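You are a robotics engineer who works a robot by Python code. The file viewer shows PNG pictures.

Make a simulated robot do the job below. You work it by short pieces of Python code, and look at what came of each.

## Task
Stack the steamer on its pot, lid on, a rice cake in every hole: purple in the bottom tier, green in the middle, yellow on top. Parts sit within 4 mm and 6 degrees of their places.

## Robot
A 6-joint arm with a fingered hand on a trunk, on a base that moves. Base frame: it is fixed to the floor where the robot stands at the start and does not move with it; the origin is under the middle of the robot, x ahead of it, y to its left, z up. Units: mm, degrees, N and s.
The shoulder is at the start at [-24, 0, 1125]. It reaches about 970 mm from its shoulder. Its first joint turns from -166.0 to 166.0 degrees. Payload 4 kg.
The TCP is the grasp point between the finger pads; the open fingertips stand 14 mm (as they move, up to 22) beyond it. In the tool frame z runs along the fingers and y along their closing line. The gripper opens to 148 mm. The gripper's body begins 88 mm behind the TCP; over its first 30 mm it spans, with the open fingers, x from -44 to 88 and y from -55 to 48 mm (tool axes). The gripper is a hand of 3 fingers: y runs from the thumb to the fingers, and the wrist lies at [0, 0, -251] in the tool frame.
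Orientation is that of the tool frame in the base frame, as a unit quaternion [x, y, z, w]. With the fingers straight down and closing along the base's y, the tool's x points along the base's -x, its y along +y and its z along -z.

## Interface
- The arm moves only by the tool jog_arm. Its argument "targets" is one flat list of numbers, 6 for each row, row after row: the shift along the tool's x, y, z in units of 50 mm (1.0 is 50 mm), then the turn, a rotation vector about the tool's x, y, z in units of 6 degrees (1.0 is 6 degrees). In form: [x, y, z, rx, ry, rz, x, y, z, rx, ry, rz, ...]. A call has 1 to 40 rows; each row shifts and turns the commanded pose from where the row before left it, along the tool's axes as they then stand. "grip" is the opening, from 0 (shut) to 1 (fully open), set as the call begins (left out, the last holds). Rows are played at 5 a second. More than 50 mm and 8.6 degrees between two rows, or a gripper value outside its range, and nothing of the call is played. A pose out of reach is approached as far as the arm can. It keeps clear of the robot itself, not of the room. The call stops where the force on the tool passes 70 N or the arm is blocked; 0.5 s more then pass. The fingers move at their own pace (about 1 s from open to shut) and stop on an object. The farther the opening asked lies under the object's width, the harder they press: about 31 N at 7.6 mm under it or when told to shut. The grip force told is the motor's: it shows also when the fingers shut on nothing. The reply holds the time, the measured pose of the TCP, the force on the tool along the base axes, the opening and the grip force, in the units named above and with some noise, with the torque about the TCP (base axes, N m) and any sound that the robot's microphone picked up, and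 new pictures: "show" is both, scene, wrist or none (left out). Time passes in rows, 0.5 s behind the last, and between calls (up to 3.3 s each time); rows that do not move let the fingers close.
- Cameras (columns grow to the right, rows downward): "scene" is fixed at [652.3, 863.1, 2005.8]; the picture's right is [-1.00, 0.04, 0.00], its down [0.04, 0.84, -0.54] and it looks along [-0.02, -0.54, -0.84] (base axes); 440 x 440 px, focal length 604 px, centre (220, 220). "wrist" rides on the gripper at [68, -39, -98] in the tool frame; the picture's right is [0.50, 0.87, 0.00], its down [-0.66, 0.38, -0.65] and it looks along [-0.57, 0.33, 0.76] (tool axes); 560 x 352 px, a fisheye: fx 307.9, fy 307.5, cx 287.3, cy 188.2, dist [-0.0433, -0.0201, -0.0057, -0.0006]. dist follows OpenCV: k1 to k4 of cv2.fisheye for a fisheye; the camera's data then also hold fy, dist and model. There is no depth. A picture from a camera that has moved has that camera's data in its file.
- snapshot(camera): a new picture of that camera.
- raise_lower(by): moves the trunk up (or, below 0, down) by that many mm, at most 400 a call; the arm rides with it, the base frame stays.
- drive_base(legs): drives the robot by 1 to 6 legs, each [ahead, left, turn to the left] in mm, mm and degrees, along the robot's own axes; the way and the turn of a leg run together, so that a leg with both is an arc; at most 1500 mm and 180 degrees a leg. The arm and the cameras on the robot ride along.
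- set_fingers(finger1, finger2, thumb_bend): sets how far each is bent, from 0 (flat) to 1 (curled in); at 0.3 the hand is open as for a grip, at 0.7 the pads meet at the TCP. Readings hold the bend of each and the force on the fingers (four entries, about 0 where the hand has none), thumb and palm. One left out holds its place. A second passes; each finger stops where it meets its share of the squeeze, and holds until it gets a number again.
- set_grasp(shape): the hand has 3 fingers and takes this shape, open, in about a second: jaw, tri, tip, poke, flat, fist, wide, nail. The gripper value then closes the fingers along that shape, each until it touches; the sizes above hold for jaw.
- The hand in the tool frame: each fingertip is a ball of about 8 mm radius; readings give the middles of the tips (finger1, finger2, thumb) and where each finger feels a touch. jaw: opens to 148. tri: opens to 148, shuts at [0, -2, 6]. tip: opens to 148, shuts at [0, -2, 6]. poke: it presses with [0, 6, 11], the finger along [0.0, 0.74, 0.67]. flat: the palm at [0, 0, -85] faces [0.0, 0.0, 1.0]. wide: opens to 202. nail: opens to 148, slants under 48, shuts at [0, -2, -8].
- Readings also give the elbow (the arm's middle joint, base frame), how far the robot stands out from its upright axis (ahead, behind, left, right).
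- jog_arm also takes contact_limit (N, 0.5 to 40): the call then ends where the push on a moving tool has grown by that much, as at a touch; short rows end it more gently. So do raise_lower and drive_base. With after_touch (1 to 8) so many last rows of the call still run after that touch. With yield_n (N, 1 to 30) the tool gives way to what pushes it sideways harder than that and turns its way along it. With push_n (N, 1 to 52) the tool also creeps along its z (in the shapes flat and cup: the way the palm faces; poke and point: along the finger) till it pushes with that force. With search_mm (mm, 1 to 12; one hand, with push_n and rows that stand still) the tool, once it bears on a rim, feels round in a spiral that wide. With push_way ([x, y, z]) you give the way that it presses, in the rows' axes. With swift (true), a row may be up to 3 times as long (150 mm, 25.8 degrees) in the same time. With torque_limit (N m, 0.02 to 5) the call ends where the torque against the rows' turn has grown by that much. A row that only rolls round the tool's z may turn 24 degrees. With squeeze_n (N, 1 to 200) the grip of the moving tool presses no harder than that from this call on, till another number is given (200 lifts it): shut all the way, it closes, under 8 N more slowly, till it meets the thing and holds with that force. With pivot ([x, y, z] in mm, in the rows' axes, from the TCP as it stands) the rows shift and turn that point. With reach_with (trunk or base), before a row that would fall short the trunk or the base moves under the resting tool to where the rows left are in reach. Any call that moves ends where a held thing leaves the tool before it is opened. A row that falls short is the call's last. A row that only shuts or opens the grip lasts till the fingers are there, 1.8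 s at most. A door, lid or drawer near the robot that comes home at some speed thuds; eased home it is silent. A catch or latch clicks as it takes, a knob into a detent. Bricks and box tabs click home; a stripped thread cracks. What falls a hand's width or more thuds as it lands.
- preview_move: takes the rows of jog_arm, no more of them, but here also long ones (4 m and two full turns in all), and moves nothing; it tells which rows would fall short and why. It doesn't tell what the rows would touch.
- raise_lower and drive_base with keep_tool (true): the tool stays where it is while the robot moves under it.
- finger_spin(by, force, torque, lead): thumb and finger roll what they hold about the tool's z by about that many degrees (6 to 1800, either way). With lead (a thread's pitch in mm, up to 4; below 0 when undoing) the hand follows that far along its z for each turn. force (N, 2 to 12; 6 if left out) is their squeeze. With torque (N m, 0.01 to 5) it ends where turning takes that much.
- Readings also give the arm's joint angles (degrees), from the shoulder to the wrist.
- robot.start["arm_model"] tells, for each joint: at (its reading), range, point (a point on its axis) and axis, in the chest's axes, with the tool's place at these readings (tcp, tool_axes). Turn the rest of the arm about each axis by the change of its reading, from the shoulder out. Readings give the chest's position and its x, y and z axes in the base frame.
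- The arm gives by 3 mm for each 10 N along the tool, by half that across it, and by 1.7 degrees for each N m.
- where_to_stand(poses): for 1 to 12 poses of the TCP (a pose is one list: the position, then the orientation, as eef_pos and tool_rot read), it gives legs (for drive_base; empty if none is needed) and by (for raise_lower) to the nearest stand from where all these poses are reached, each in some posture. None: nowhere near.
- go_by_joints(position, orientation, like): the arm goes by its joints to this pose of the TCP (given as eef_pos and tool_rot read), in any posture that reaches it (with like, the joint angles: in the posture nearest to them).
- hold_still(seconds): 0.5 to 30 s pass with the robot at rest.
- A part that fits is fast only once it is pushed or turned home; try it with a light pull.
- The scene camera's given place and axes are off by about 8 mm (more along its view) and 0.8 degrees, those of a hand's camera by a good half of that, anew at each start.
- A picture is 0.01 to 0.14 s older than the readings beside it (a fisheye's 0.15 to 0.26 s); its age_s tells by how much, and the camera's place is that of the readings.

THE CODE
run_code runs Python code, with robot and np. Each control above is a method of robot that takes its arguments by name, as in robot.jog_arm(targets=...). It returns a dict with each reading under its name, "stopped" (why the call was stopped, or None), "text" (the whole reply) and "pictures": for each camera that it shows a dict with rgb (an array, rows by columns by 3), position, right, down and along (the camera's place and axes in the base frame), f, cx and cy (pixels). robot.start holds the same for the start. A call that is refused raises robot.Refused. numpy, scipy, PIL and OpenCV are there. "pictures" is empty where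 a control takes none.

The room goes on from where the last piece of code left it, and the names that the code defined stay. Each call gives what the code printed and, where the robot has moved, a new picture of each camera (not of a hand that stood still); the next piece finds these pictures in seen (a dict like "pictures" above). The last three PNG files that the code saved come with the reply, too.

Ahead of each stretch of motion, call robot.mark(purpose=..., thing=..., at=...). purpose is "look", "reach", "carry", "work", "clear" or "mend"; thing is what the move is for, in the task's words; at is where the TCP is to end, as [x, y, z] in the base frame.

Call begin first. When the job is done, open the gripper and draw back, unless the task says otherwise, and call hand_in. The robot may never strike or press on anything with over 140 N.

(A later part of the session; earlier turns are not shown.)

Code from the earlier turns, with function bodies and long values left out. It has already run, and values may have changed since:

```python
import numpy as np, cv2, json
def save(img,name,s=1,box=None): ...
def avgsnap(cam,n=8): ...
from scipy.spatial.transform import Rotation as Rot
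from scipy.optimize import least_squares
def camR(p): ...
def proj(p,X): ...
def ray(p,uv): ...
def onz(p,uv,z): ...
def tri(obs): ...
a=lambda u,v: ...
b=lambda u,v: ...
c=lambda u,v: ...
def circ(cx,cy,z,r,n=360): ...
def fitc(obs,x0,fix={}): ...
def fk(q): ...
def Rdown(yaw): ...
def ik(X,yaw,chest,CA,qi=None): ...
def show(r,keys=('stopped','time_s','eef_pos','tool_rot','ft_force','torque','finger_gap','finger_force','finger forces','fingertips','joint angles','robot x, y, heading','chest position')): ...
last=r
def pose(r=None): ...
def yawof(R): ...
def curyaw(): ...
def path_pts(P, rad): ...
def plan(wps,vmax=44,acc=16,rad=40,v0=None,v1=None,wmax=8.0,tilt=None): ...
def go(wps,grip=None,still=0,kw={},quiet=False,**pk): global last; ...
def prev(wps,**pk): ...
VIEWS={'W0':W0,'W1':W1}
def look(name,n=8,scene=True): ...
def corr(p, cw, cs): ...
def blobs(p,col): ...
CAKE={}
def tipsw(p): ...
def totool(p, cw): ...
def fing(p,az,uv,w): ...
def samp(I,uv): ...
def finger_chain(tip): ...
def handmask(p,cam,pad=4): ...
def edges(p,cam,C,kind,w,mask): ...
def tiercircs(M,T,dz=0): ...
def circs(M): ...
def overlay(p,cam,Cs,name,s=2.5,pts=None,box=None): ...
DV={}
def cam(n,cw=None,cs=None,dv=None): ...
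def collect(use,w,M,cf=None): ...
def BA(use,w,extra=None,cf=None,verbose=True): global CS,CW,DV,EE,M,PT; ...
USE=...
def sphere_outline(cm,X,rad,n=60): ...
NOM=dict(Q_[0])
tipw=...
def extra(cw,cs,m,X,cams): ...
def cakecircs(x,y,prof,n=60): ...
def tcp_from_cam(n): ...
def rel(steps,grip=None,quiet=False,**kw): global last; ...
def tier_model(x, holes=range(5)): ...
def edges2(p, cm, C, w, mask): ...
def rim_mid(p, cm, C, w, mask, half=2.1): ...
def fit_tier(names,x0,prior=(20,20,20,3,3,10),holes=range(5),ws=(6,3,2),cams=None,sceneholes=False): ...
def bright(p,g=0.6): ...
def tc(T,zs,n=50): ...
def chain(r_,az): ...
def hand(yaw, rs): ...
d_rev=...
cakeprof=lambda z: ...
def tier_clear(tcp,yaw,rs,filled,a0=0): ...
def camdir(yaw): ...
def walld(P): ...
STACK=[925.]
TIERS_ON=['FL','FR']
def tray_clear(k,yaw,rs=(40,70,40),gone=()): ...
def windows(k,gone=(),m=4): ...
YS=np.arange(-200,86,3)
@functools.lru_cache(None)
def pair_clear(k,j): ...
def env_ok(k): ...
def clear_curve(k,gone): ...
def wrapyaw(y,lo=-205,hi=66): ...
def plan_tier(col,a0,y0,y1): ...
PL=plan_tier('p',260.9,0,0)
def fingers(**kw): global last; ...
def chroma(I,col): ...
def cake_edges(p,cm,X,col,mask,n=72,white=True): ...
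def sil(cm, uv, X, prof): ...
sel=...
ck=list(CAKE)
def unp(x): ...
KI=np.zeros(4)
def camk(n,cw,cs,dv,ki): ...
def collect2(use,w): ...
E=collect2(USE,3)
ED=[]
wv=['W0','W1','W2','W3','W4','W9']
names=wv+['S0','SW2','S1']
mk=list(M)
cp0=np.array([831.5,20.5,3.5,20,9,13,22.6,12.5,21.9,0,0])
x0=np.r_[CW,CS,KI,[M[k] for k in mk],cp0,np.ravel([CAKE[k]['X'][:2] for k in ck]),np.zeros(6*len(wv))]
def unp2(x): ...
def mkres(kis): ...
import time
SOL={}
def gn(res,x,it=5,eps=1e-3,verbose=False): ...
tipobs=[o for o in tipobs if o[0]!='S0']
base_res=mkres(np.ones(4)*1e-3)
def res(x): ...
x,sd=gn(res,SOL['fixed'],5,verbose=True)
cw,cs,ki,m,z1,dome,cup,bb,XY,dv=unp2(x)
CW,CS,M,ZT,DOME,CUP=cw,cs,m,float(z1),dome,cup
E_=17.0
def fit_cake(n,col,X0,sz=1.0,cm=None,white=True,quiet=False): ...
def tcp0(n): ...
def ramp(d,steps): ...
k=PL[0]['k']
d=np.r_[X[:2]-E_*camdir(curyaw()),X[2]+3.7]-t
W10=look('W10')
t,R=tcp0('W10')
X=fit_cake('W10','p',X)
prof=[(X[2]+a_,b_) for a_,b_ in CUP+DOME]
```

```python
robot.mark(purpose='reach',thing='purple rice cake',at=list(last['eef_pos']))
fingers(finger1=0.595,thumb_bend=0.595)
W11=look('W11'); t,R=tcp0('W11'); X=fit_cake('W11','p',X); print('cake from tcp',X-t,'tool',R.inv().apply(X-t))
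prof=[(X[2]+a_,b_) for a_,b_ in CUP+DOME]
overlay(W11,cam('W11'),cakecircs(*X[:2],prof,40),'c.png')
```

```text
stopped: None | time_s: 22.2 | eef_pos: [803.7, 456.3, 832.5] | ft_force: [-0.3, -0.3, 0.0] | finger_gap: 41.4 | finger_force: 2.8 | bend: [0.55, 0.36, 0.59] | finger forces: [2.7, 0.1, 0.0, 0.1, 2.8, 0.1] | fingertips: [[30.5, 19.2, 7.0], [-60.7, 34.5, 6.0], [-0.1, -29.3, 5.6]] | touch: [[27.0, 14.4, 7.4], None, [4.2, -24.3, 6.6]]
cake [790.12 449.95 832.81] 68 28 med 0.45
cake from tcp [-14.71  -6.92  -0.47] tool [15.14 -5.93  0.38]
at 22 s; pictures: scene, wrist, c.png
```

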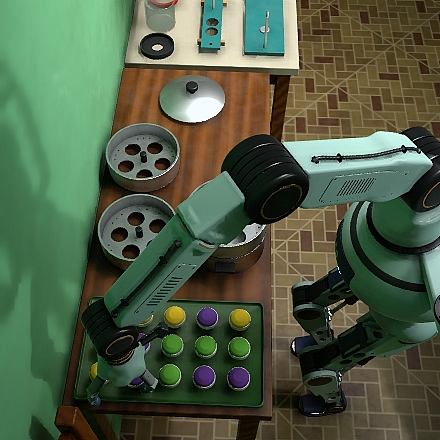

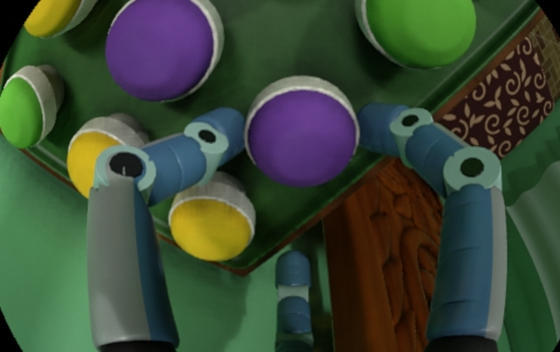

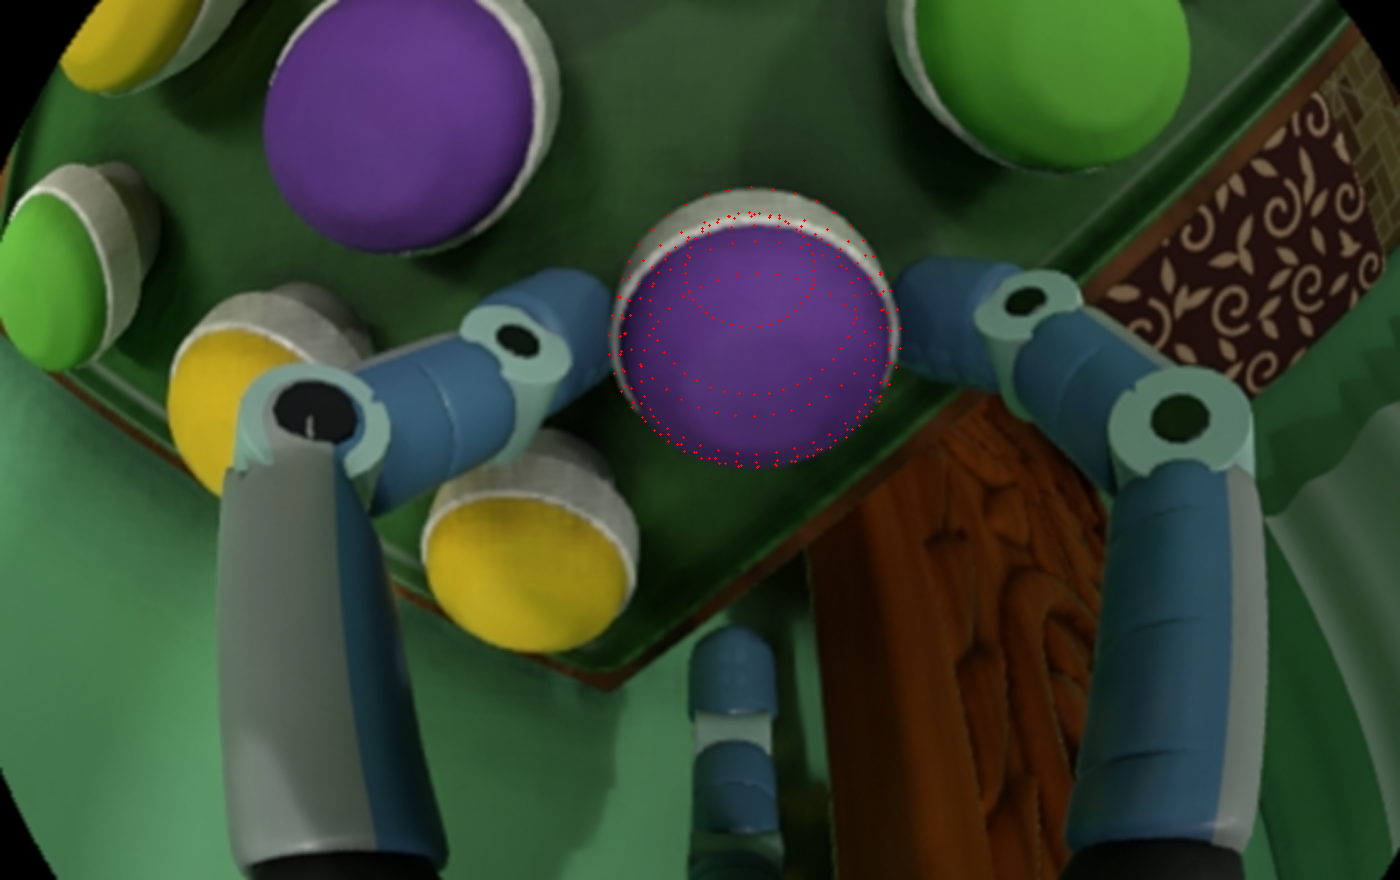

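```python
for n,ks in {'W11':[(1,3),(0,4),(2,4),(2,2),(1,4)],'W10':[(1,3),(0,4),(2,4),(2,2),(2,3)]}.items():
    mk_=handmask(VIEWS[n],cam(n),3)
    for k in ks: ED.append((n,k)+cake_edges(VIEWS[n],cam(n),CAKE[k]['X']+[0,0,2],CAKE[k]['col'],mk_,n=48,white=True))
wv=['W0','W1','W2','W3','W4','W9','W10','W11']; names=wv+['S0','SW2','S1']
base_res=mkres(np.ones(4)*1e-3)
def res(x):
    r=base_res(x); D=r[-6*len(wv):].reshape(-1,6)
    for i,n in enumerate(wv):
        if n not in('W4','W11'): D[i,:3]/=4; D[i,3:]/=2
    r[-6*len(wv):]=D.ravel(); return r
x,sd=gn(res,np.r_[SOL['w0free'],np.zeros(12)],3,verbose=True); SOL['lag']=x
cw,cs,ki,m,z1,dome,cup,bb,XY,dv=unp2(x); base_res(x,True)
print('\n',cw,cs,ki,{k:round(float(v),1) for k,v in m.items()},z1,np.array(dome).ravel(),np.array(cup).ravel(),bb); print(XY.T)
for n in wv: print(n,camR(VIEWS[n])@dv[n][:3],camR(VIEWS[n])@dv[n][3:])
```

```text
cost 1544.9 3.63
cost 1522.6 0.98
cost 1519.2 1.04
('S0', 'dome') 360 -0.02 0.54; ('S0', 'hole') 410 0.11 0.23; ('S0', 'ridge') 474 -0.1 0.16; ('SW2', 'hole') 411 0.14 0.24; ('SW2', 'ridge') 466 -0.09 0.16; ('W0', 'dome') 192 -0.08 0.42; ('W0', 'hole') 100 0.62 0.65; ('W0', 'ridge') 225 0.09 0.17; ('W1', 'dome') 331 0.24 0.44; ('W1', 'hole') 118 0.6 0.54; ('W1', 'ridge') 169 0.16 0.26; ('W10', 'cup') 74 0.07 0.37; ('W10', 'dome') 194 -0.41 0.63; ('W11', 'cup') 32 -0.16 0.24; ('W11', 'dome') 155 -2.73 0.91; ('W2', 'hole') 266 0.35 0.31; ('W2', 'ridge') 219 0.17 0.21; ('W3', 'hole') 74 -0.22 0.81; ('W3', 'ridge') 45 -0.11 0.29; ('W4', 'hole') 78 0.08 0.91; ('W4', 'ridge') 54 0.05 0.38; ('W9', 'cup') 87 0.24 0.31; ('W9', 'dome') 224 -0.1 0.61; 
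 [-3.42  1.61  1.22  0.18  0.02 -0.01] [-4.59  3.26  6.    0.34  0.69 -0.16] [-0.  0.  0. -0.] {'zf': 811.9, 'Rh': 47.4, 'rh': 19.9, 'zr': 851.6, 'rr': 87.9, 'NRx': 574.3, 'NRy': -104.0, 'NRa': 261.0, 'FRx': 787.4, 'FRy': -102.0, 'FRa': 20.1, 'FLx': 792.4, 'FLy': 118.7, 'FLa': 66.6, 'Px': 594.0, 'Py': 131.9, 'Pz': 867.7, 'Pr': 87.3} 824.2730122823644 [ 0.   20.73  5.08 19.81  8.4  16.1 ] [-22.77  11.8  -11.31  17.   -11.31  22.38   0.    22.53] (np.float64(-0.061593988073306315), np.float64(0.1389625831791278))
[[575.38 643.77 712.18 780.77 849.09 580.85 649.07 717.65 786.1  854.04 585.64 653.93 721.77 791.58 859.29]
 [340.39 334.25 328.28 322.1  316.15 403.55 397.39 391.45 385.33 380.32 466.6  460.85 455.3  448.6  442.59]]
W0 [-5.03 -0.26 -1.62] [-0.09 -0.02  0.03]
W1 [ 1.72  3.16 -2.74] [-0.29  0.03  0.06]
W2 [-3.02 -1.18 -2.8 ] [ 0.17 -0.12  0.02]
W3 [-2.66 -2.26 -1.5 ] [-0.05 -0.19  0.11]
W4 [-2.3  -2.67 -4.08] [-0.06 -0.13  0.03]
W9 [ 1.01  1.59 -0.85] [-0.26  0.75  0.02]
W10 [ 0.73 -0.34 -1.87] [-0.3   0.77 -0.02]
W11 [ 0.99  0.7  -4.37] [-0.34  0.69 -0.09]
at 22 s; pictures: none, as the robot has not moved
```

```python
for k_ in ['zf','zr','Pz']: M[k_]+=1.8
ZT+=1.8; ZB=ZT-12.3; ZG=ZT+3.5; pair_clear.cache_clear()
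for k_ in CAKE: CAKE[k_]['X'][2]=ZT+3
cam0=lambda n: cam(n,dv=np.zeros(6))
T1=fit_tier(['W8'],[594.4,131,887,0,0,260.3],cams={'W8':cam0('W8')},prior=(20,20,20,.3,.3,10))
TIER=dict(c=T1[:3].copy(),a=T1[5],filled=[]); STACK[0]=TIER['c'][2]+39.5
def holepos(h,c_=None,a_=None):
    c_=TIER['c'] if c_ is None else c_; a_=TIER['a'] if a_ is None else a_
    an=np.radians(a_+72*h); return c_+M['Rh']*np.array([np.cos(an),np.sin(an),0])
def cakeprof(z): return [(-5,z-17),(12,z-17),(18,z),(22.3,z),(22.3,z+12.3),(20,z+17),(16,z+21),(-5,z+22)]
def path_clear(Q,rs,held=None,skip=(),hole=None):
    Q=np.vstack([np.r_[pose()[0],curyaw()],Q]); f=np.linspace(0,len(Q)-1,len(Q)*5); Qd=np.array([np.interp(f,np.arange(len(Q)),Q[:,j]) for j in range(4)]).T
    Ps=[];Rs=[];Hs=[]
    for q_ in Qd:
        P,Rr=hand(q_[3],rs); P=np.vstack([P,[np.r_[80*camdir(q_[3]),110],[0,0,110],[0,0,250]]])+q_[:3]; Ps.append(P); Rs.append(np.r_[Rr,26,52,62])
        if held is not None:
            X=q_[:3]+Rdown(q_[3]).apply(held); Hs.append(np.vstack([circ(X[0],X[1],X[2]-29,12,10),circ(X[0],X[1],X[2]-12.3,22.3,12)]))
    P=np.vstack(Ps); Rr=np.concatenate(Rs)
    if held is not None: H=np.vstack(Hs); P=np.vstack([P,H]); Rr=np.r_[Rr,np.zeros(len(H))]
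    c_=TIER['c']; o={}
    o['tray']=min([99]+[(d_rev(P,CAKE[j]['X'][:2],cakeprof(ZB))-Rr).min() for j in CAKE if CAKE[j]['on'] and j not in skip])
    o['stack']=(d_rev(P,c_[:2],[(84,790),(88.9,790),(88.9,STACK[0]),(84.3,STACK[0])])-Rr).min()
    o['post']=(d_rev(P,c_[:2],[(-5,c_[2]-5),(7.3,c_[2]-5),(7.3,c_[2]+27),(-5,c_[2]+27)])-Rr).min()
    o['set']=min([99]+[(d_rev(P,holepos(h)[:2],cakeprof(c_[2]))-Rr).min() for h in TIER['filled'] if h!=hole])
    o['handle']=(d_rev(P,(600,222),[(-5,840),(30,840),(30,868),(-5,868)])-Rr).min()
    o['tiers']=min([99]+[(d_rev(P,(M[T+'x'],M[T+'y']),[(-5,790),(89,790),(89,859),(-5,859)])-Rr).min() for T in TIERS_ON])
    o['wall']=(walld(P)-Rr).min()
    o['chair']=(np.maximum(np.maximum(548-P[:,1],P[:,2]-1030),835-P[:,0])-Rr).min()
    return {k:round(float(v),1) for k,v in o.items()}
def carry_wp(s,held,hover=39):
    p0=pose()[0]; y0=curyaw(); H=holepos(s['h']); g=H[:2]-Rdown(s['pyaw']).apply(held)[:2]; zt=STACK[0]+48
    wp=[[p0[0],p0[1],p0[2]+48,y0],[p0[0],p0[1],zt+3,y0+0.25*(s['pyaw']-y0)],[g[0],g[1],zt,s['pyaw']],[g[0],g[1],H[2]+hover,s['pyaw']]]
    D=np.linalg.norm(p0[:2]-TIER['c'][:2])-89-45
    return wp,dict(rad=[(0,0),(200,min(D,150)),(35,22)],v0=9,v1=5,acc=14)
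HELD=R.inv().apply(X-t); HELD[2]=1.5
s=PL[0]; wp,pk=carry_wp(s,HELD); rows,Q=plan(wp,**pk); print(Q); print(path_clear(Q,(35,70,33),HELD,skip=[s['k']])); prev(wp,**pk)
```

```text
['W8'] tier [595.77 130.83 886.88   0.02   0.11 260.18] rms px 0.79 214
[[803.7  456.3  841.45   3.78]
 [803.7  456.3  864.32   3.78]
 [803.7  456.3  901.11   2.46]
 [801.06 452.62 943.96  -0.5 ]
 [779.68 422.83 966.05  -3.61]
 [754.6  387.88 973.66  -6.08]
 [729.13 352.4  976.12  -8.26]
 [703.62 316.86 976.12 -10.27]
 [678.11 281.31 975.8  -12.27]
 [652.6  245.77 975.48 -14.27]
 [627.1  210.22 975.15 -16.27]
 [601.59 174.68 974.83 -18.26]
 [576.15 139.24 972.86 -20.26]
 [565.36 124.2  949.74 -21.1 ]
 [565.36 124.2  930.85 -21.1 ]
 [565.36 124.2  925.88 -21.1 ]]
{'tray': 8.5, 'stack': 11.3, 'post': 18.0, 'set': 99.0, 'handle': 71.7, 'tiers': 84.1, 'wall': 60.0, 'chair': 29.7}
16 every row is in reach
fingertips at the last pose, as now bent (base frame): [[546.0, 152.0, 921.0], [637.0, 134.0, 922.0], [557.0, 96.0, 922.0]]
at 22 s; pictures: scene, wrist
```

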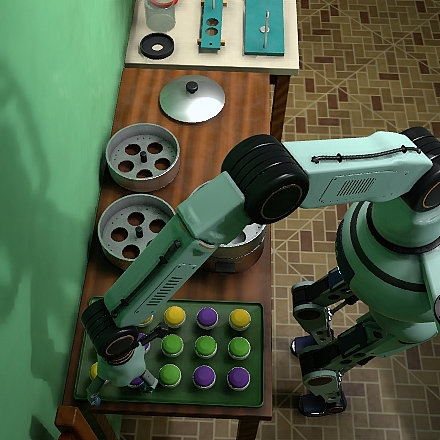

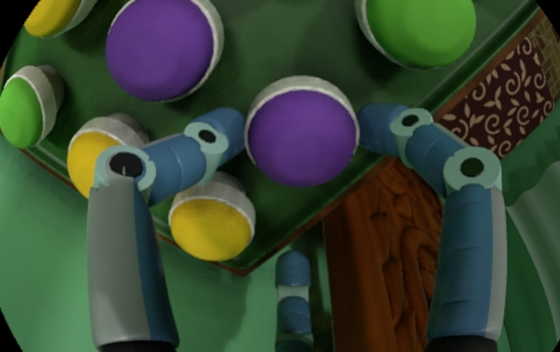

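```python
def carry_wp(s,held,hover=39):
    p0=pose()[0]; y0=curyaw(); H=holepos(s['h']); g=H[:2]-Rdown(s['pyaw']).apply(held)[:2]; zt=STACK[0]+52; dy=s['pyaw']-y0
    D=np.linalg.norm(p0[:2]-TIER['c'][:2])-175; Lg=np.linalg.norm(g-p0[:2]); f=max(D,0)/Lg; m_=p0[:2]+(g-p0[:2])*f
    wp=[[p0[0],p0[1],p0[2]+68,y0],[m_[0],m_[1],zt+2,y0+dy*min(0.6,f+0.25)],[g[0],g[1],zt,s['pyaw']],[g[0],g[1],H[2]+hover,s['pyaw']]]
    return wp,dict(rad=[(30,50),(70,70),(40,26)],v0=8,v1=3,acc=12)
TIER['c']=np.array([595.2,131.0,886.9])
wp,pk=carry_wp(s,HELD); rows,Q=plan(wp,**pk); print(path_clear(Q,(35,70,33),HELD,skip=[s['k']]),len(rows))
robot.mark(purpose='carry',thing='purple rice cake',at=wp[-1][:3])
go(wp,still=1,**pk); CAKE[s['k']]['on']=False; print(wp[-1],last['fingertips'],last['joint angles'],last.get('touch'))
W12=look('W12'); t,R=tcp0('W12'); X=fit_cake('W12','p',t+R.apply(HELD),white=False); print('tcp',t,'held',R.inv().apply(X-t))
Tm=fit_tier(['W12'],np.r_[TIER['c'],0,0,TIER['a']],cams={'W12':cam0('W12')},prior=(5,5,5,.3,.3,2),holes=[h for h in range(5) if h!=s['h']])
print('hole',holepos(s['h'],Tm[:3],Tm[5]),'cake',X)
overlay(W12,cam0('W12'),list(tier_model(Tm).values())+cakecircs(*X[:2],[(X[2]+a_,b_) for a_,b_ in CUP+DOME],40),'c.png')
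```

```text
{'tray': 8.5, 'stack': 11.4, 'post': 18.0, 'set': 99.0, 'handle': 71.9, 'tiers': 84.6, 'wall': 61.0, 'chair': 29.7} 16
stopped: None | time_s: 25.8 | eef_pos: [567.1, 123.5, 929.5] | tool_rot: [0.182, 0.983, -0.001, -0.005] | ft_force: [0.4, -1.2, -0.6] | torque: [-0.02, 0.02, -0.02] | finger_gap: 41.4 | finger_force: 2.5 | finger forces: [2.7, 0.0, 0.0, 0.1, 2.6, 0.0]
[np.float64(564.7942286973147), np.float64(124.37552999083121), np.float64(925.9), -21.1] [[30.8, 20.2, 7.4], [-60.7, 34.5, 6.0], [0.4, -26.9, 5.8]] [11.8, 9.0, 0.0, 137.7, 3.1, 26.4, -83.7] [[26.8, 14.5, 7.4], None, [3.7, -22.6, 6.6]]
cake [551.86 125.8  926.62] 67 0 med 0.41
tcp [566.72 123.61 927.86] held [14.65 -3.26  1.34]
['W12'] tier [597.36 131.24 883.36  -0.18  -0.14 259.7 ] rms px 0.49 184
hole [550.63 124.92 883.36] cake [551.86 125.8  926.62]
at 26 s; pictures: scene, wrist, c.png
```

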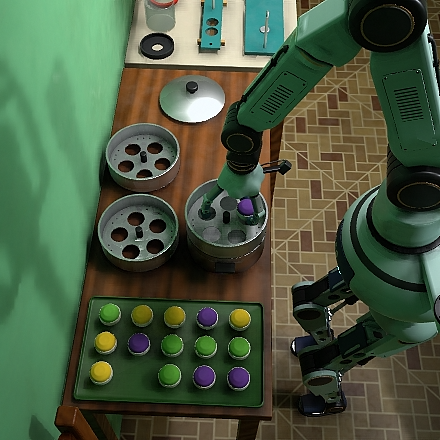

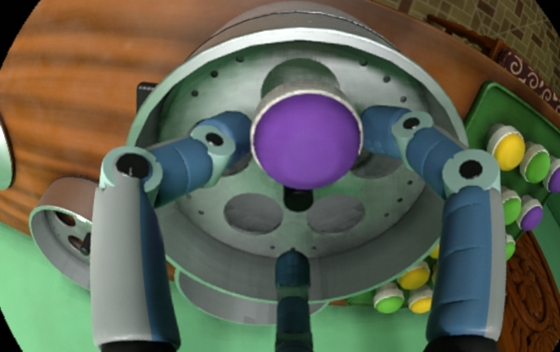

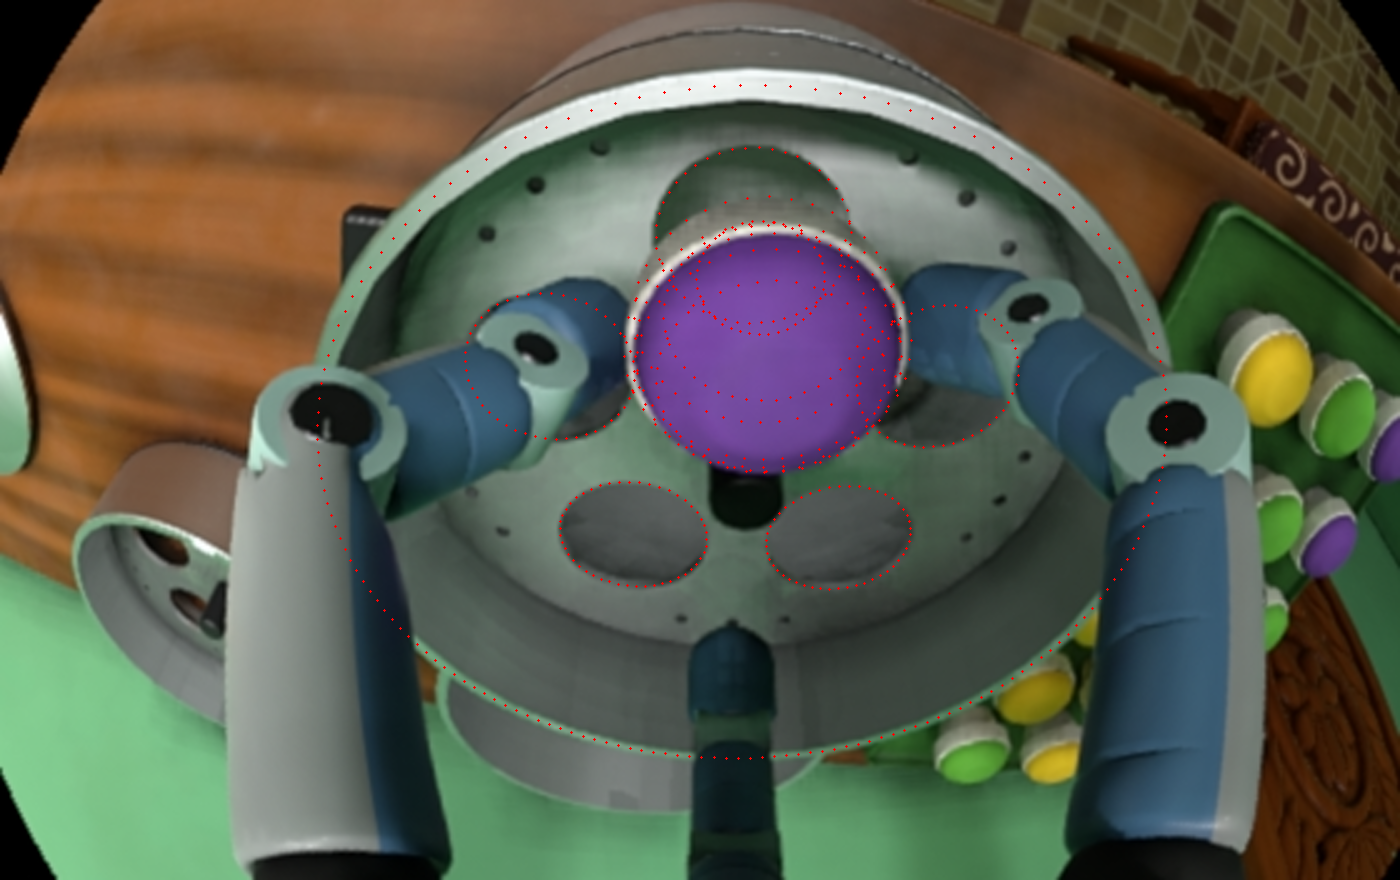

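```python
robot.mark(purpose='carry',thing='purple rice cake',at=[565.3,122.7,900])
rel([[-0.8,-0.45,-4.8]]*2+[[0,0,-5]]*2+[[0,0,-3.5]]+[[0,0,-2]]*6,contact_limit=2.0); print(last.get('touch'))
W13=look('W13'); t,R=tcp0('W13'); X=fit_cake('W13','p',t+R.apply([14.6,-3.3,1.4]),white=False); print('tcp',t,'held',R.inv().apply(X-t))
Tm=fit_tier(['W13'],np.r_[TIER['c'],0,0,TIER['a']],cams={'W13':cam0('W13')},prior=(5,5,5,.3,.3,2),holes=[h for h in range(5) if h!=s['h']])
print('hole',holepos(s['h'],Tm[:3],Tm[5]),'cake',X)
overlay(W13,cam0('W13'),list(tier_model(Tm).values())+cakecircs(*X[:2],[(X[2]+a_,b_) for a_,b_ in CUP+DOME],40),'c.png')
```

```text
stopped: stopped in row 7: the force on the tool changed by as much as was asked; the commanded pose now lies on the row's line, as far along as the tool got | time_s: 27.7 | eef_pos: [565.1, 122.2, 904.0] | tool_rot: [0.182, 0.983, -0.001, -0.004] | ft_force: [-0.7, -0.3, -0.6] | torque: [-0.03, 0.01, -0.04] | finger_gap: 42.5 | finger_force: 1.3 | finger forces: [1.8, 0.0, 0.1, 0.0, 0.8, 0.0] | fingertips: [[30.1, 18.9, 7.1], [-60.7, 34.5, 6.0], [-0.3, -29.8, 6.1]]
[[26.5, 14.1, 7.9], None, [3.6, -24.6, 6.3]]
cake [550.86 123.26 902.13] 69 0 med 0.42
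tcp [565.43 122.36 903.91] held [13.92 -4.35  1.88]
['W13'] tier [596.81 131.27 885.75  -0.15  -0.09 260.02] rms px 0.42 161
hole [550.12 124.69 885.75] cake [550.86 123.26 902.13]
at 28 s; pictures: scene, wrist, c.png
```

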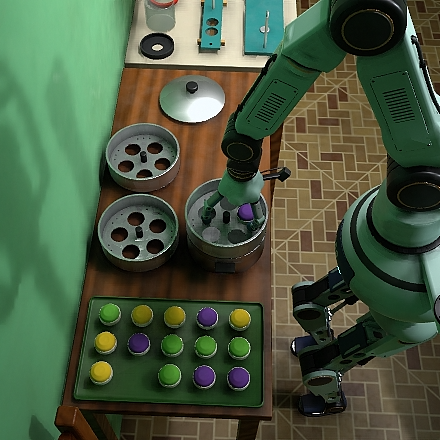

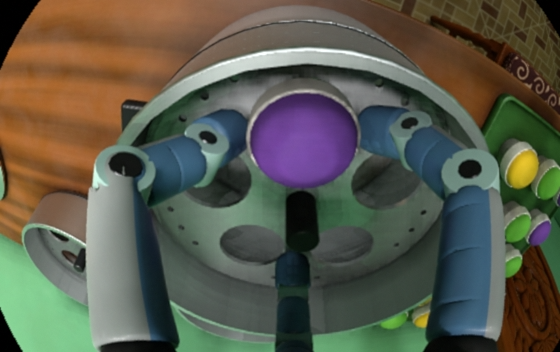

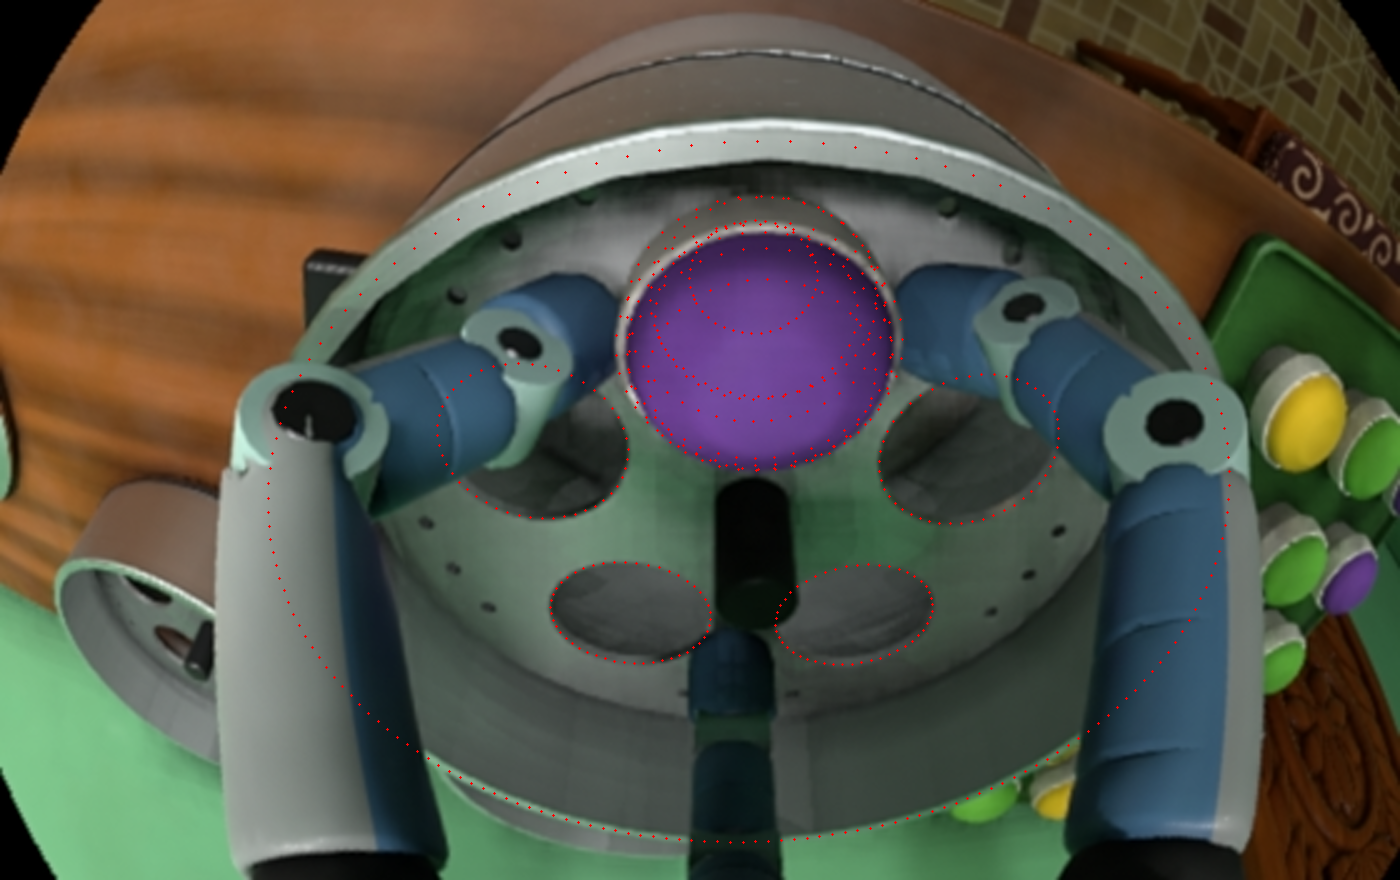

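```python
print(tier_clear(t-Tm[:3],-21.1,(36.8,70,27),[]), t-Tm[:3])
P,Rr=hand(-21.1,(36.8,70,27)); P=P+t-Tm[:3]; d=d_rev(P,(0,0),[(84,-90),(88.7,-90),(88.7,39),(84.3,39)])-Rr; print(d.reshape(3,-1).min(1),P[np.argmin(d)])
save(bright(VIEWS['SW13'],0.7)['rgb'],'a.png',12,(180,160,280,260))
save(bright(W13,0.7)['rgb'],'b.png',5,(160,40,440,220))
```

```text
{'wall': 4.2, 'post': 20.4, 'cakes': 99.0} [-31.38  -8.91  18.16]
[ 4.76 38.02  4.15] [-49.04 -54.68  46.43]
at 28 s; pictures: a.png, b.png
```

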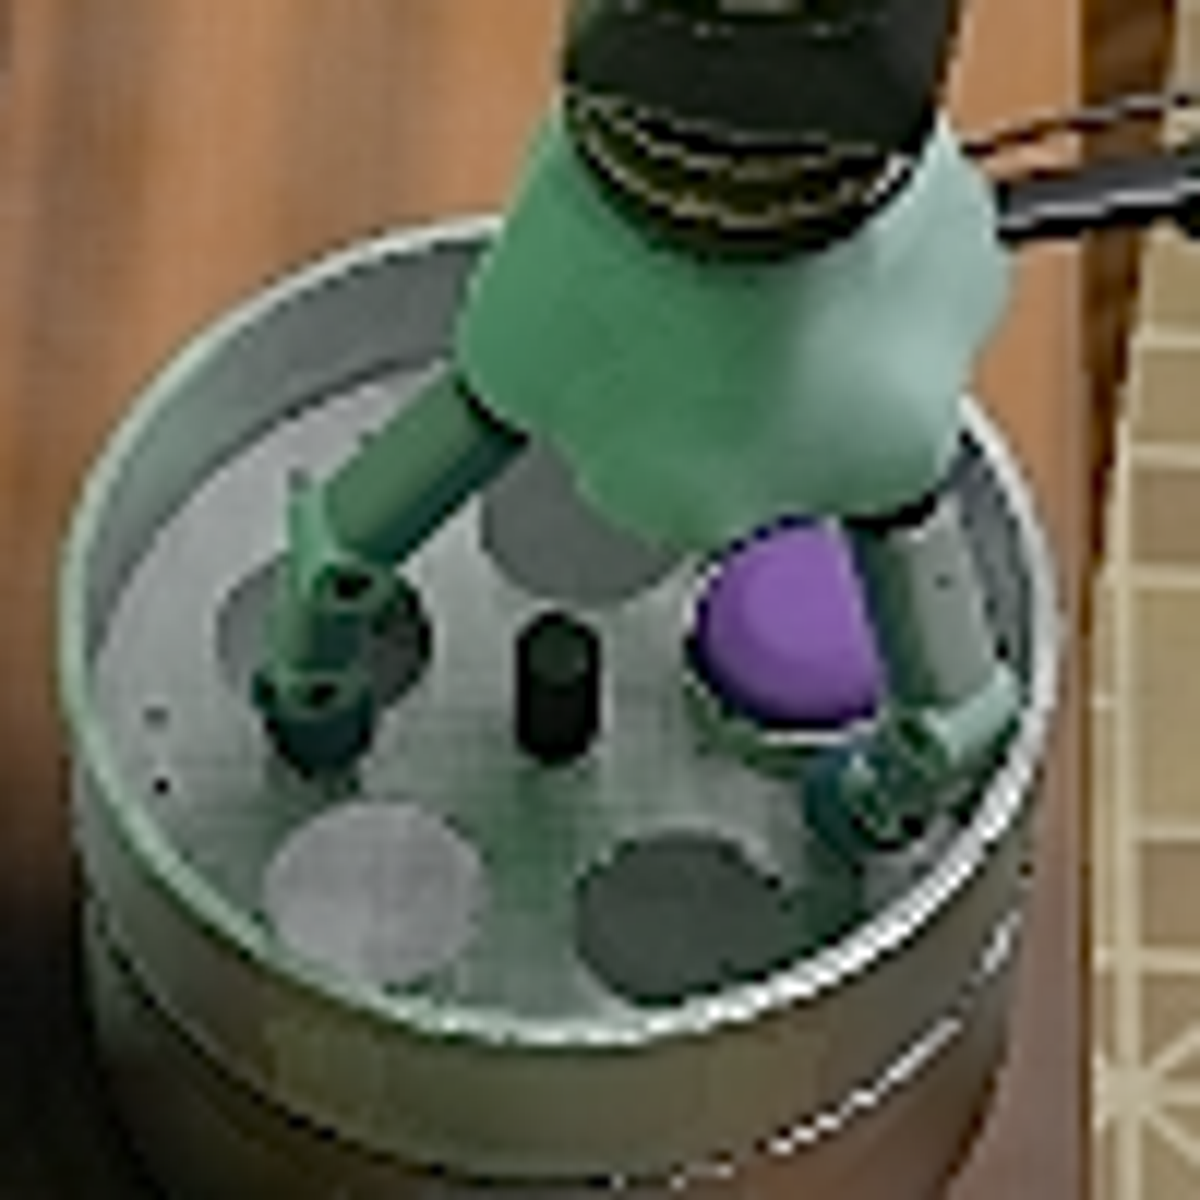

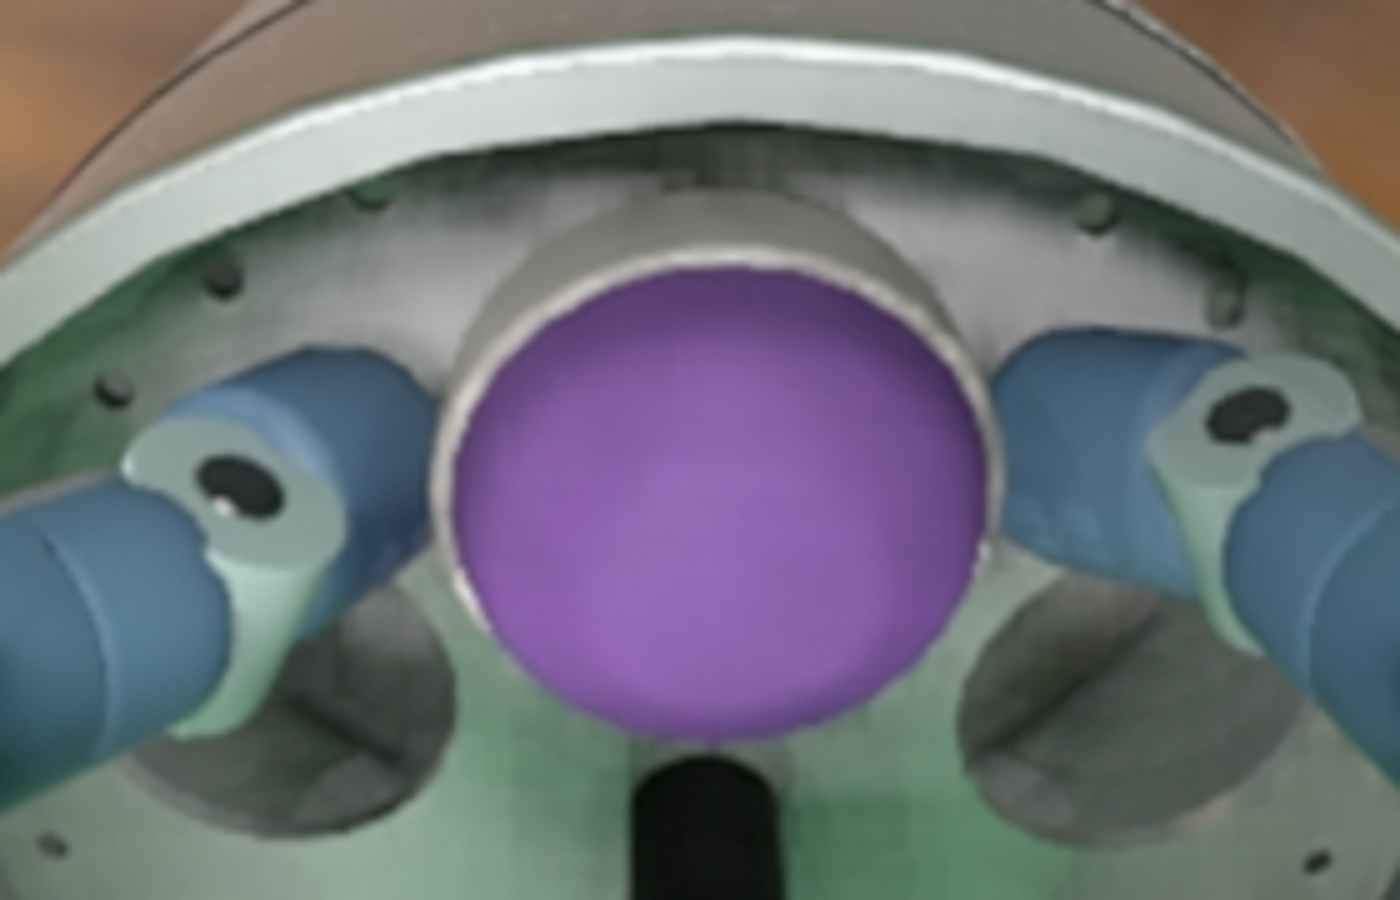

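```python
for r_ in [36,38,40,42]: print(r_,tier_clear(t-Tm[:3],-21.1,(r_,70,r_),[]))
robot.mark(purpose='clear',thing='purple rice cake',at=list(last['eef_pos']))
fingers(finger1=0.535,thumb_bend=0.545)
W14=look('W14'); t,R=tcp0('W14'); X=fit_cake('W14','p',X,sz=3,white=False)
Tm=fit_tier(['W14'],np.r_[TIER['c'],0,0,TIER['a']],cams={'W14':cam0('W14')},prior=(5,5,5,.3,.3,2),holes=[h for h in range(5) if h!=s['h']])
print('hole',holepos(s['h'],Tm[:3],Tm[5]),'cake',X)
overlay(bright(W14,.8),cam0('W14'),list(tier_model(Tm).values())+cakecircs(*X[:2],[(X[2]+a_,b_) for a_,b_ in CUP+DOME],40),'c.png',5,box=(160,40,440,220))
```

```text
36 {'wall': 0.7, 'post': 20.4, 'cakes': 99.0}
38 {'wall': -0.2, 'post': 20.4, 'cakes': 99.0}
40 {'wall': -1.1, 'post': 20.4, 'cakes': 99.0}
42 {'wall': -2.0, 'post': 20.4, 'cakes': 99.0}
stopped: None | time_s: 28.9 | eef_pos: [565.3, 121.9, 904.0] | ft_force: [-0.6, 0.1, 0.3] | finger_gap: 50.7 | finger_force: 0.1 | bend: [0.53, 0.36, 0.54] | finger forces: [0.0, 0.0, 0.1, 0.0, 0.0, 0.0] | fingertips: [[33.5, 19.9, 5.5], [-60.7, 34.5, 6.0], [0.1, -36.5, 4.9]]
cake [549.38 122.91 898.44] 83 0 med 0.48
['W14'] tier [596.93 131.11 885.73  -0.08  -0.13 260.05] rms px 0.4 164
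hole [550.25 124.51 885.73] cake [549.38 122.91 898.44]
at 29 s; pictures: scene, wrist, c.png
```

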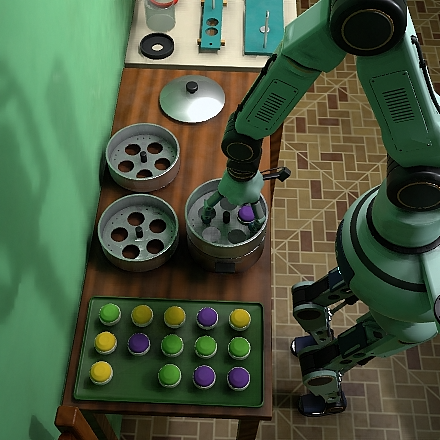

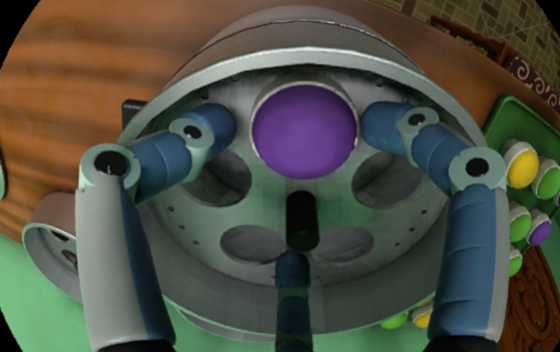

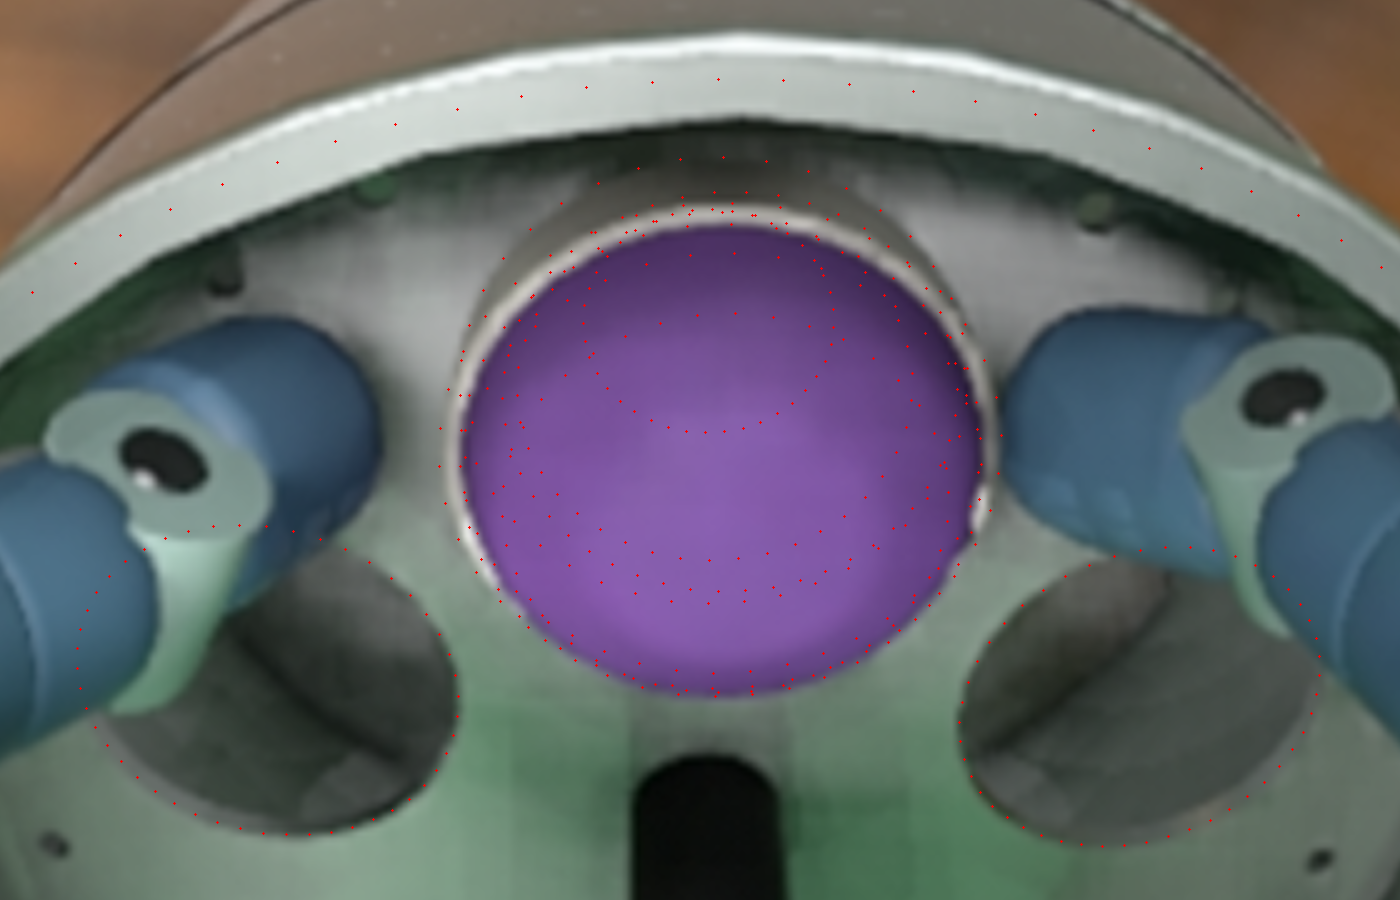

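```python
TIER['filled'].append(4); TIER['c']=np.array([596.3,131.1,885.8]); TIER['a']=260.0; STACK[0]=TIER['c'][2]+39.5
E_=19.0; ZG=ZT+4.5; pair_clear.cache_clear()
def rs_now():
    f=np.array(last['fingertips']); return tuple(np.hypot(f[:,0],f[:,1]))
def best_yaw(s,y_from,span=400):
    cl=clear_curve(s['k'],()); env=env_ok(s['k']); d1,d2=np.abs(YS-y_from),np.abs(YS-s['pyaw'])
    cst=np.where(env,np.maximum(0,7-cl)**2*8,1e6)+d1+d2+2*np.maximum(0,d1-85)+2*np.maximum(0,d2-85); j=int(np.argmin(cst))
    s['yaw']=int(YS[j]); s['clear']=round(float(cl[j]),1); return s
def reach_wp(s):
    p0=pose()[0]; y0=curyaw(); X=CAKE[s['k']]['X']; g=X[:2]-E_*camdir(s['yaw']); zt=STACK[0]+38; dy=s['yaw']-y0
    u=(g-p0[:2]); Lg=np.linalg.norm(u); u/=Lg
    ts=np.arange(0,Lg,2.); out=[t_ for t_ in ts if np.linalg.norm(p0[:2]+u*t_-TIER['c'][:2])>180]; f=(out[0] if out else Lg*0.9)/Lg; f=min(f,0.9); m_=p0[:2]+u*Lg*f
    wp=[[p0[0],p0[1],zt,y0],[m_[0],m_[1],zt,y0+dy*max(f,0.6)],[g[0],g[1],ZT+72,s['yaw']],[g[0],g[1],ZT+23,s['yaw']]]
    return wp,dict(rad=[(24,35),(60,60),(60,28)],v0=8,v1=3,acc=12)
def reach(s,run=True):
    wp,pk=reach_wp(s); rows,Q=plan(wp,**pk); print(s,len(rows),path_clear(Q,rs_now(),skip=[s['k']]))
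    pv=robot.preview_move(targets=[float(x) for x in rows.ravel()])['text']; print(pv.split('\n')[0])
    if not run: return
    assert pv.startswith('every row')
    robot.mark(purpose='reach',thing=NAME[CAKE[s['k']]['col']],at=[float(v) for v in wp[-1][:3]])
    go(wp,still=1,**pk); print('aim',np.array(wp[-1]),last['joint angles'])
    return measure_pick(s)
def measure_pick(s):
    k=s['k']; col=CAKE[k]['col']; w=look('H',4,scene=False); t,R=tcp0('H')
    X=fit_cake('H',col,np.r_[CAKE[k]['X'][:2],ZT],sz=1.5)
    f=np.array(last['fingertips']); lat=np.array([0.5,0.866,0]); want=E_*np.array([0.866,-0.5,0])+lat*0.6*((f[0]+f[2])/2@lat)+[0,0,4.5]
    d=X-(t+Rdown(curyaw()).apply(want)); print('tcp',t,'step',d)
    overlay(w,cam0('H'),cakecircs(*X[:2],[(X[2]+a_,b_) for a_,b_ in CUP+DOME],30),'h.png',2)
    s['d']=d; s['want']=want; return d
NAME={'p':'purple rice cake','g':'green rice cake','y':'yellow rice cake'}
s=best_yaw(PL[1],curyaw()); print(clear_curve(s['k'],()).round(1)); reach(s,run=False)
```

```text
[ -1.7   1.2   3.1  -0.1  -4.7  -9.3 -14.  -18.1 -18.6 -17.3 -18.2 -18.5 -16.7 -12.4  -7.7  -3.2   1.4   5.    3.8   2.9   2.   -0.3  -2.2  -3.6  -4.5  -4.9  -4.6  -3.8
  -2.5  -0.7   1.5   2.9   3.8   4.8   2.3  -2.3  -6.9 -11.5 -16.  -18.5 -18.7 -17.2 -18.6 -18.4 -14.7 -10.1  -5.4  -0.9   3.4   1.8  -1.1  -3.8  -6.   -7.7  -8.9  -9.4
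  -9.   -8.   -6.3  -4.2  -1.9  -1.1  -0.1  -0.3  -4.8  -9.5 -14.1 -18.2 -18.6 -17.1 -18.  -18.5 -16.7 -12.4  -7.7  -3.2   1.4   5.1   4.    3.    2.2   1.6   1.2   1.
   1.1   1.3   1.    0.9   1.    1.4   2.    2.8   3.7   4.8   2.7  -1.9]
{'k': (1, 3), 'yaw': -101, 'h': 3, 'pyaw': -93.1, 'inside': True, 'clear': 4.8} 16 {'tray': 13.3, 'stack': 0.4, 'post': 20.6, 'set': -1.3, 'handle': 60.5, 'tiers': 71.4, 'wall': 67.1, 'chair': 80.5}
every row is in reach
at 29 s; pictures: scene, wrist
```

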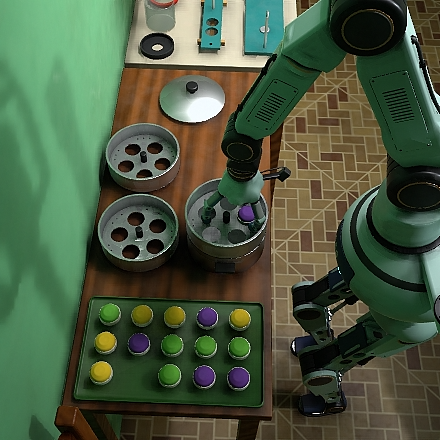

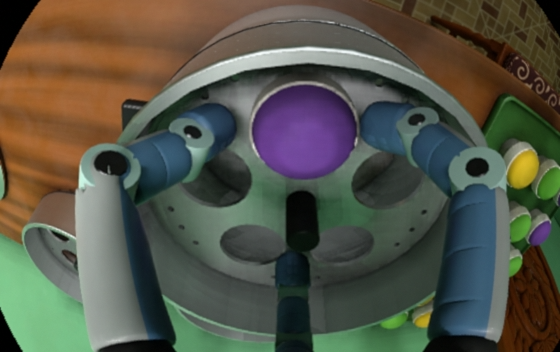

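```python
SHIFT=np.zeros(2)
def reach_wp(s):
    p0=pose()[0]+np.r_[SHIFT,0]; y0=curyaw(); X=CAKE[s['k']]['X']; g=X[:2]-E_*camdir(s['yaw']); zt=STACK[0]+38; dy=s['yaw']-y0
    u=(g-p0[:2]); Lg=np.linalg.norm(u); u/=Lg
    ts=np.arange(0,Lg,2.); out=[t_ for t_ in ts if np.linalg.norm(p0[:2]+u*t_-TIER['c'][:2])>180]; f=(out[0] if out else Lg*0.9)/Lg; f=min(f,0.9); m_=p0[:2]+u*Lg*f
    wp=[[p0[0],p0[1],p0[2]+6,y0],[p0[0],p0[1],zt,y0],[m_[0],m_[1],zt,y0+dy*max(f,0.6)],[g[0],g[1],ZT+72,s['yaw']],[g[0],g[1],ZT+23,s['yaw']]]
    return wp,dict(rad=[(0,0),(24,35),(60,60),(60,28)],v0=8,v1=3,acc=12)
SHIFT=np.array([-0.2,1.3])
d=reach(s)
```

```text
{'k': (1, 3), 'yaw': -101, 'h': 3, 'pyaw': -93.1, 'inside': True, 'clear': 4.8} 16 {'tray': 13.3, 'stack': 0.4, 'post': 20.6, 'set': -1.3, 'handle': 60.5, 'tiers': 71.4, 'wall': 67.1, 'chair': 80.5}
every row is in reach
stopped: None | time_s: 32.4 | eef_pos: [790.4, 366.1, 855.0] | tool_rot: [0.771, 0.637, 0.0, 0.002] | ft_force: [-0.1, -0.9, 0.3] | torque: [-0.01, -0.01, -0.03] | finger_gap: 51.2 | finger_force: 0.1 | finger forces: [0.0, 0.0, 0.0, 0.1, 0.0, 0.0]
aim [ 791.18  365.87  853.42 -101.  ] [-18.3, 42.7, 0.0, 88.1, -3.8, 41.9, 32.0]
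cake [785.28 383.1  828.31] 90 15 med 0.47
tcp [790.9  366.48 854.88] step [ -0.08  -1.57 -22.07]
at 32 s; pictures: scene, wrist, h.png
```

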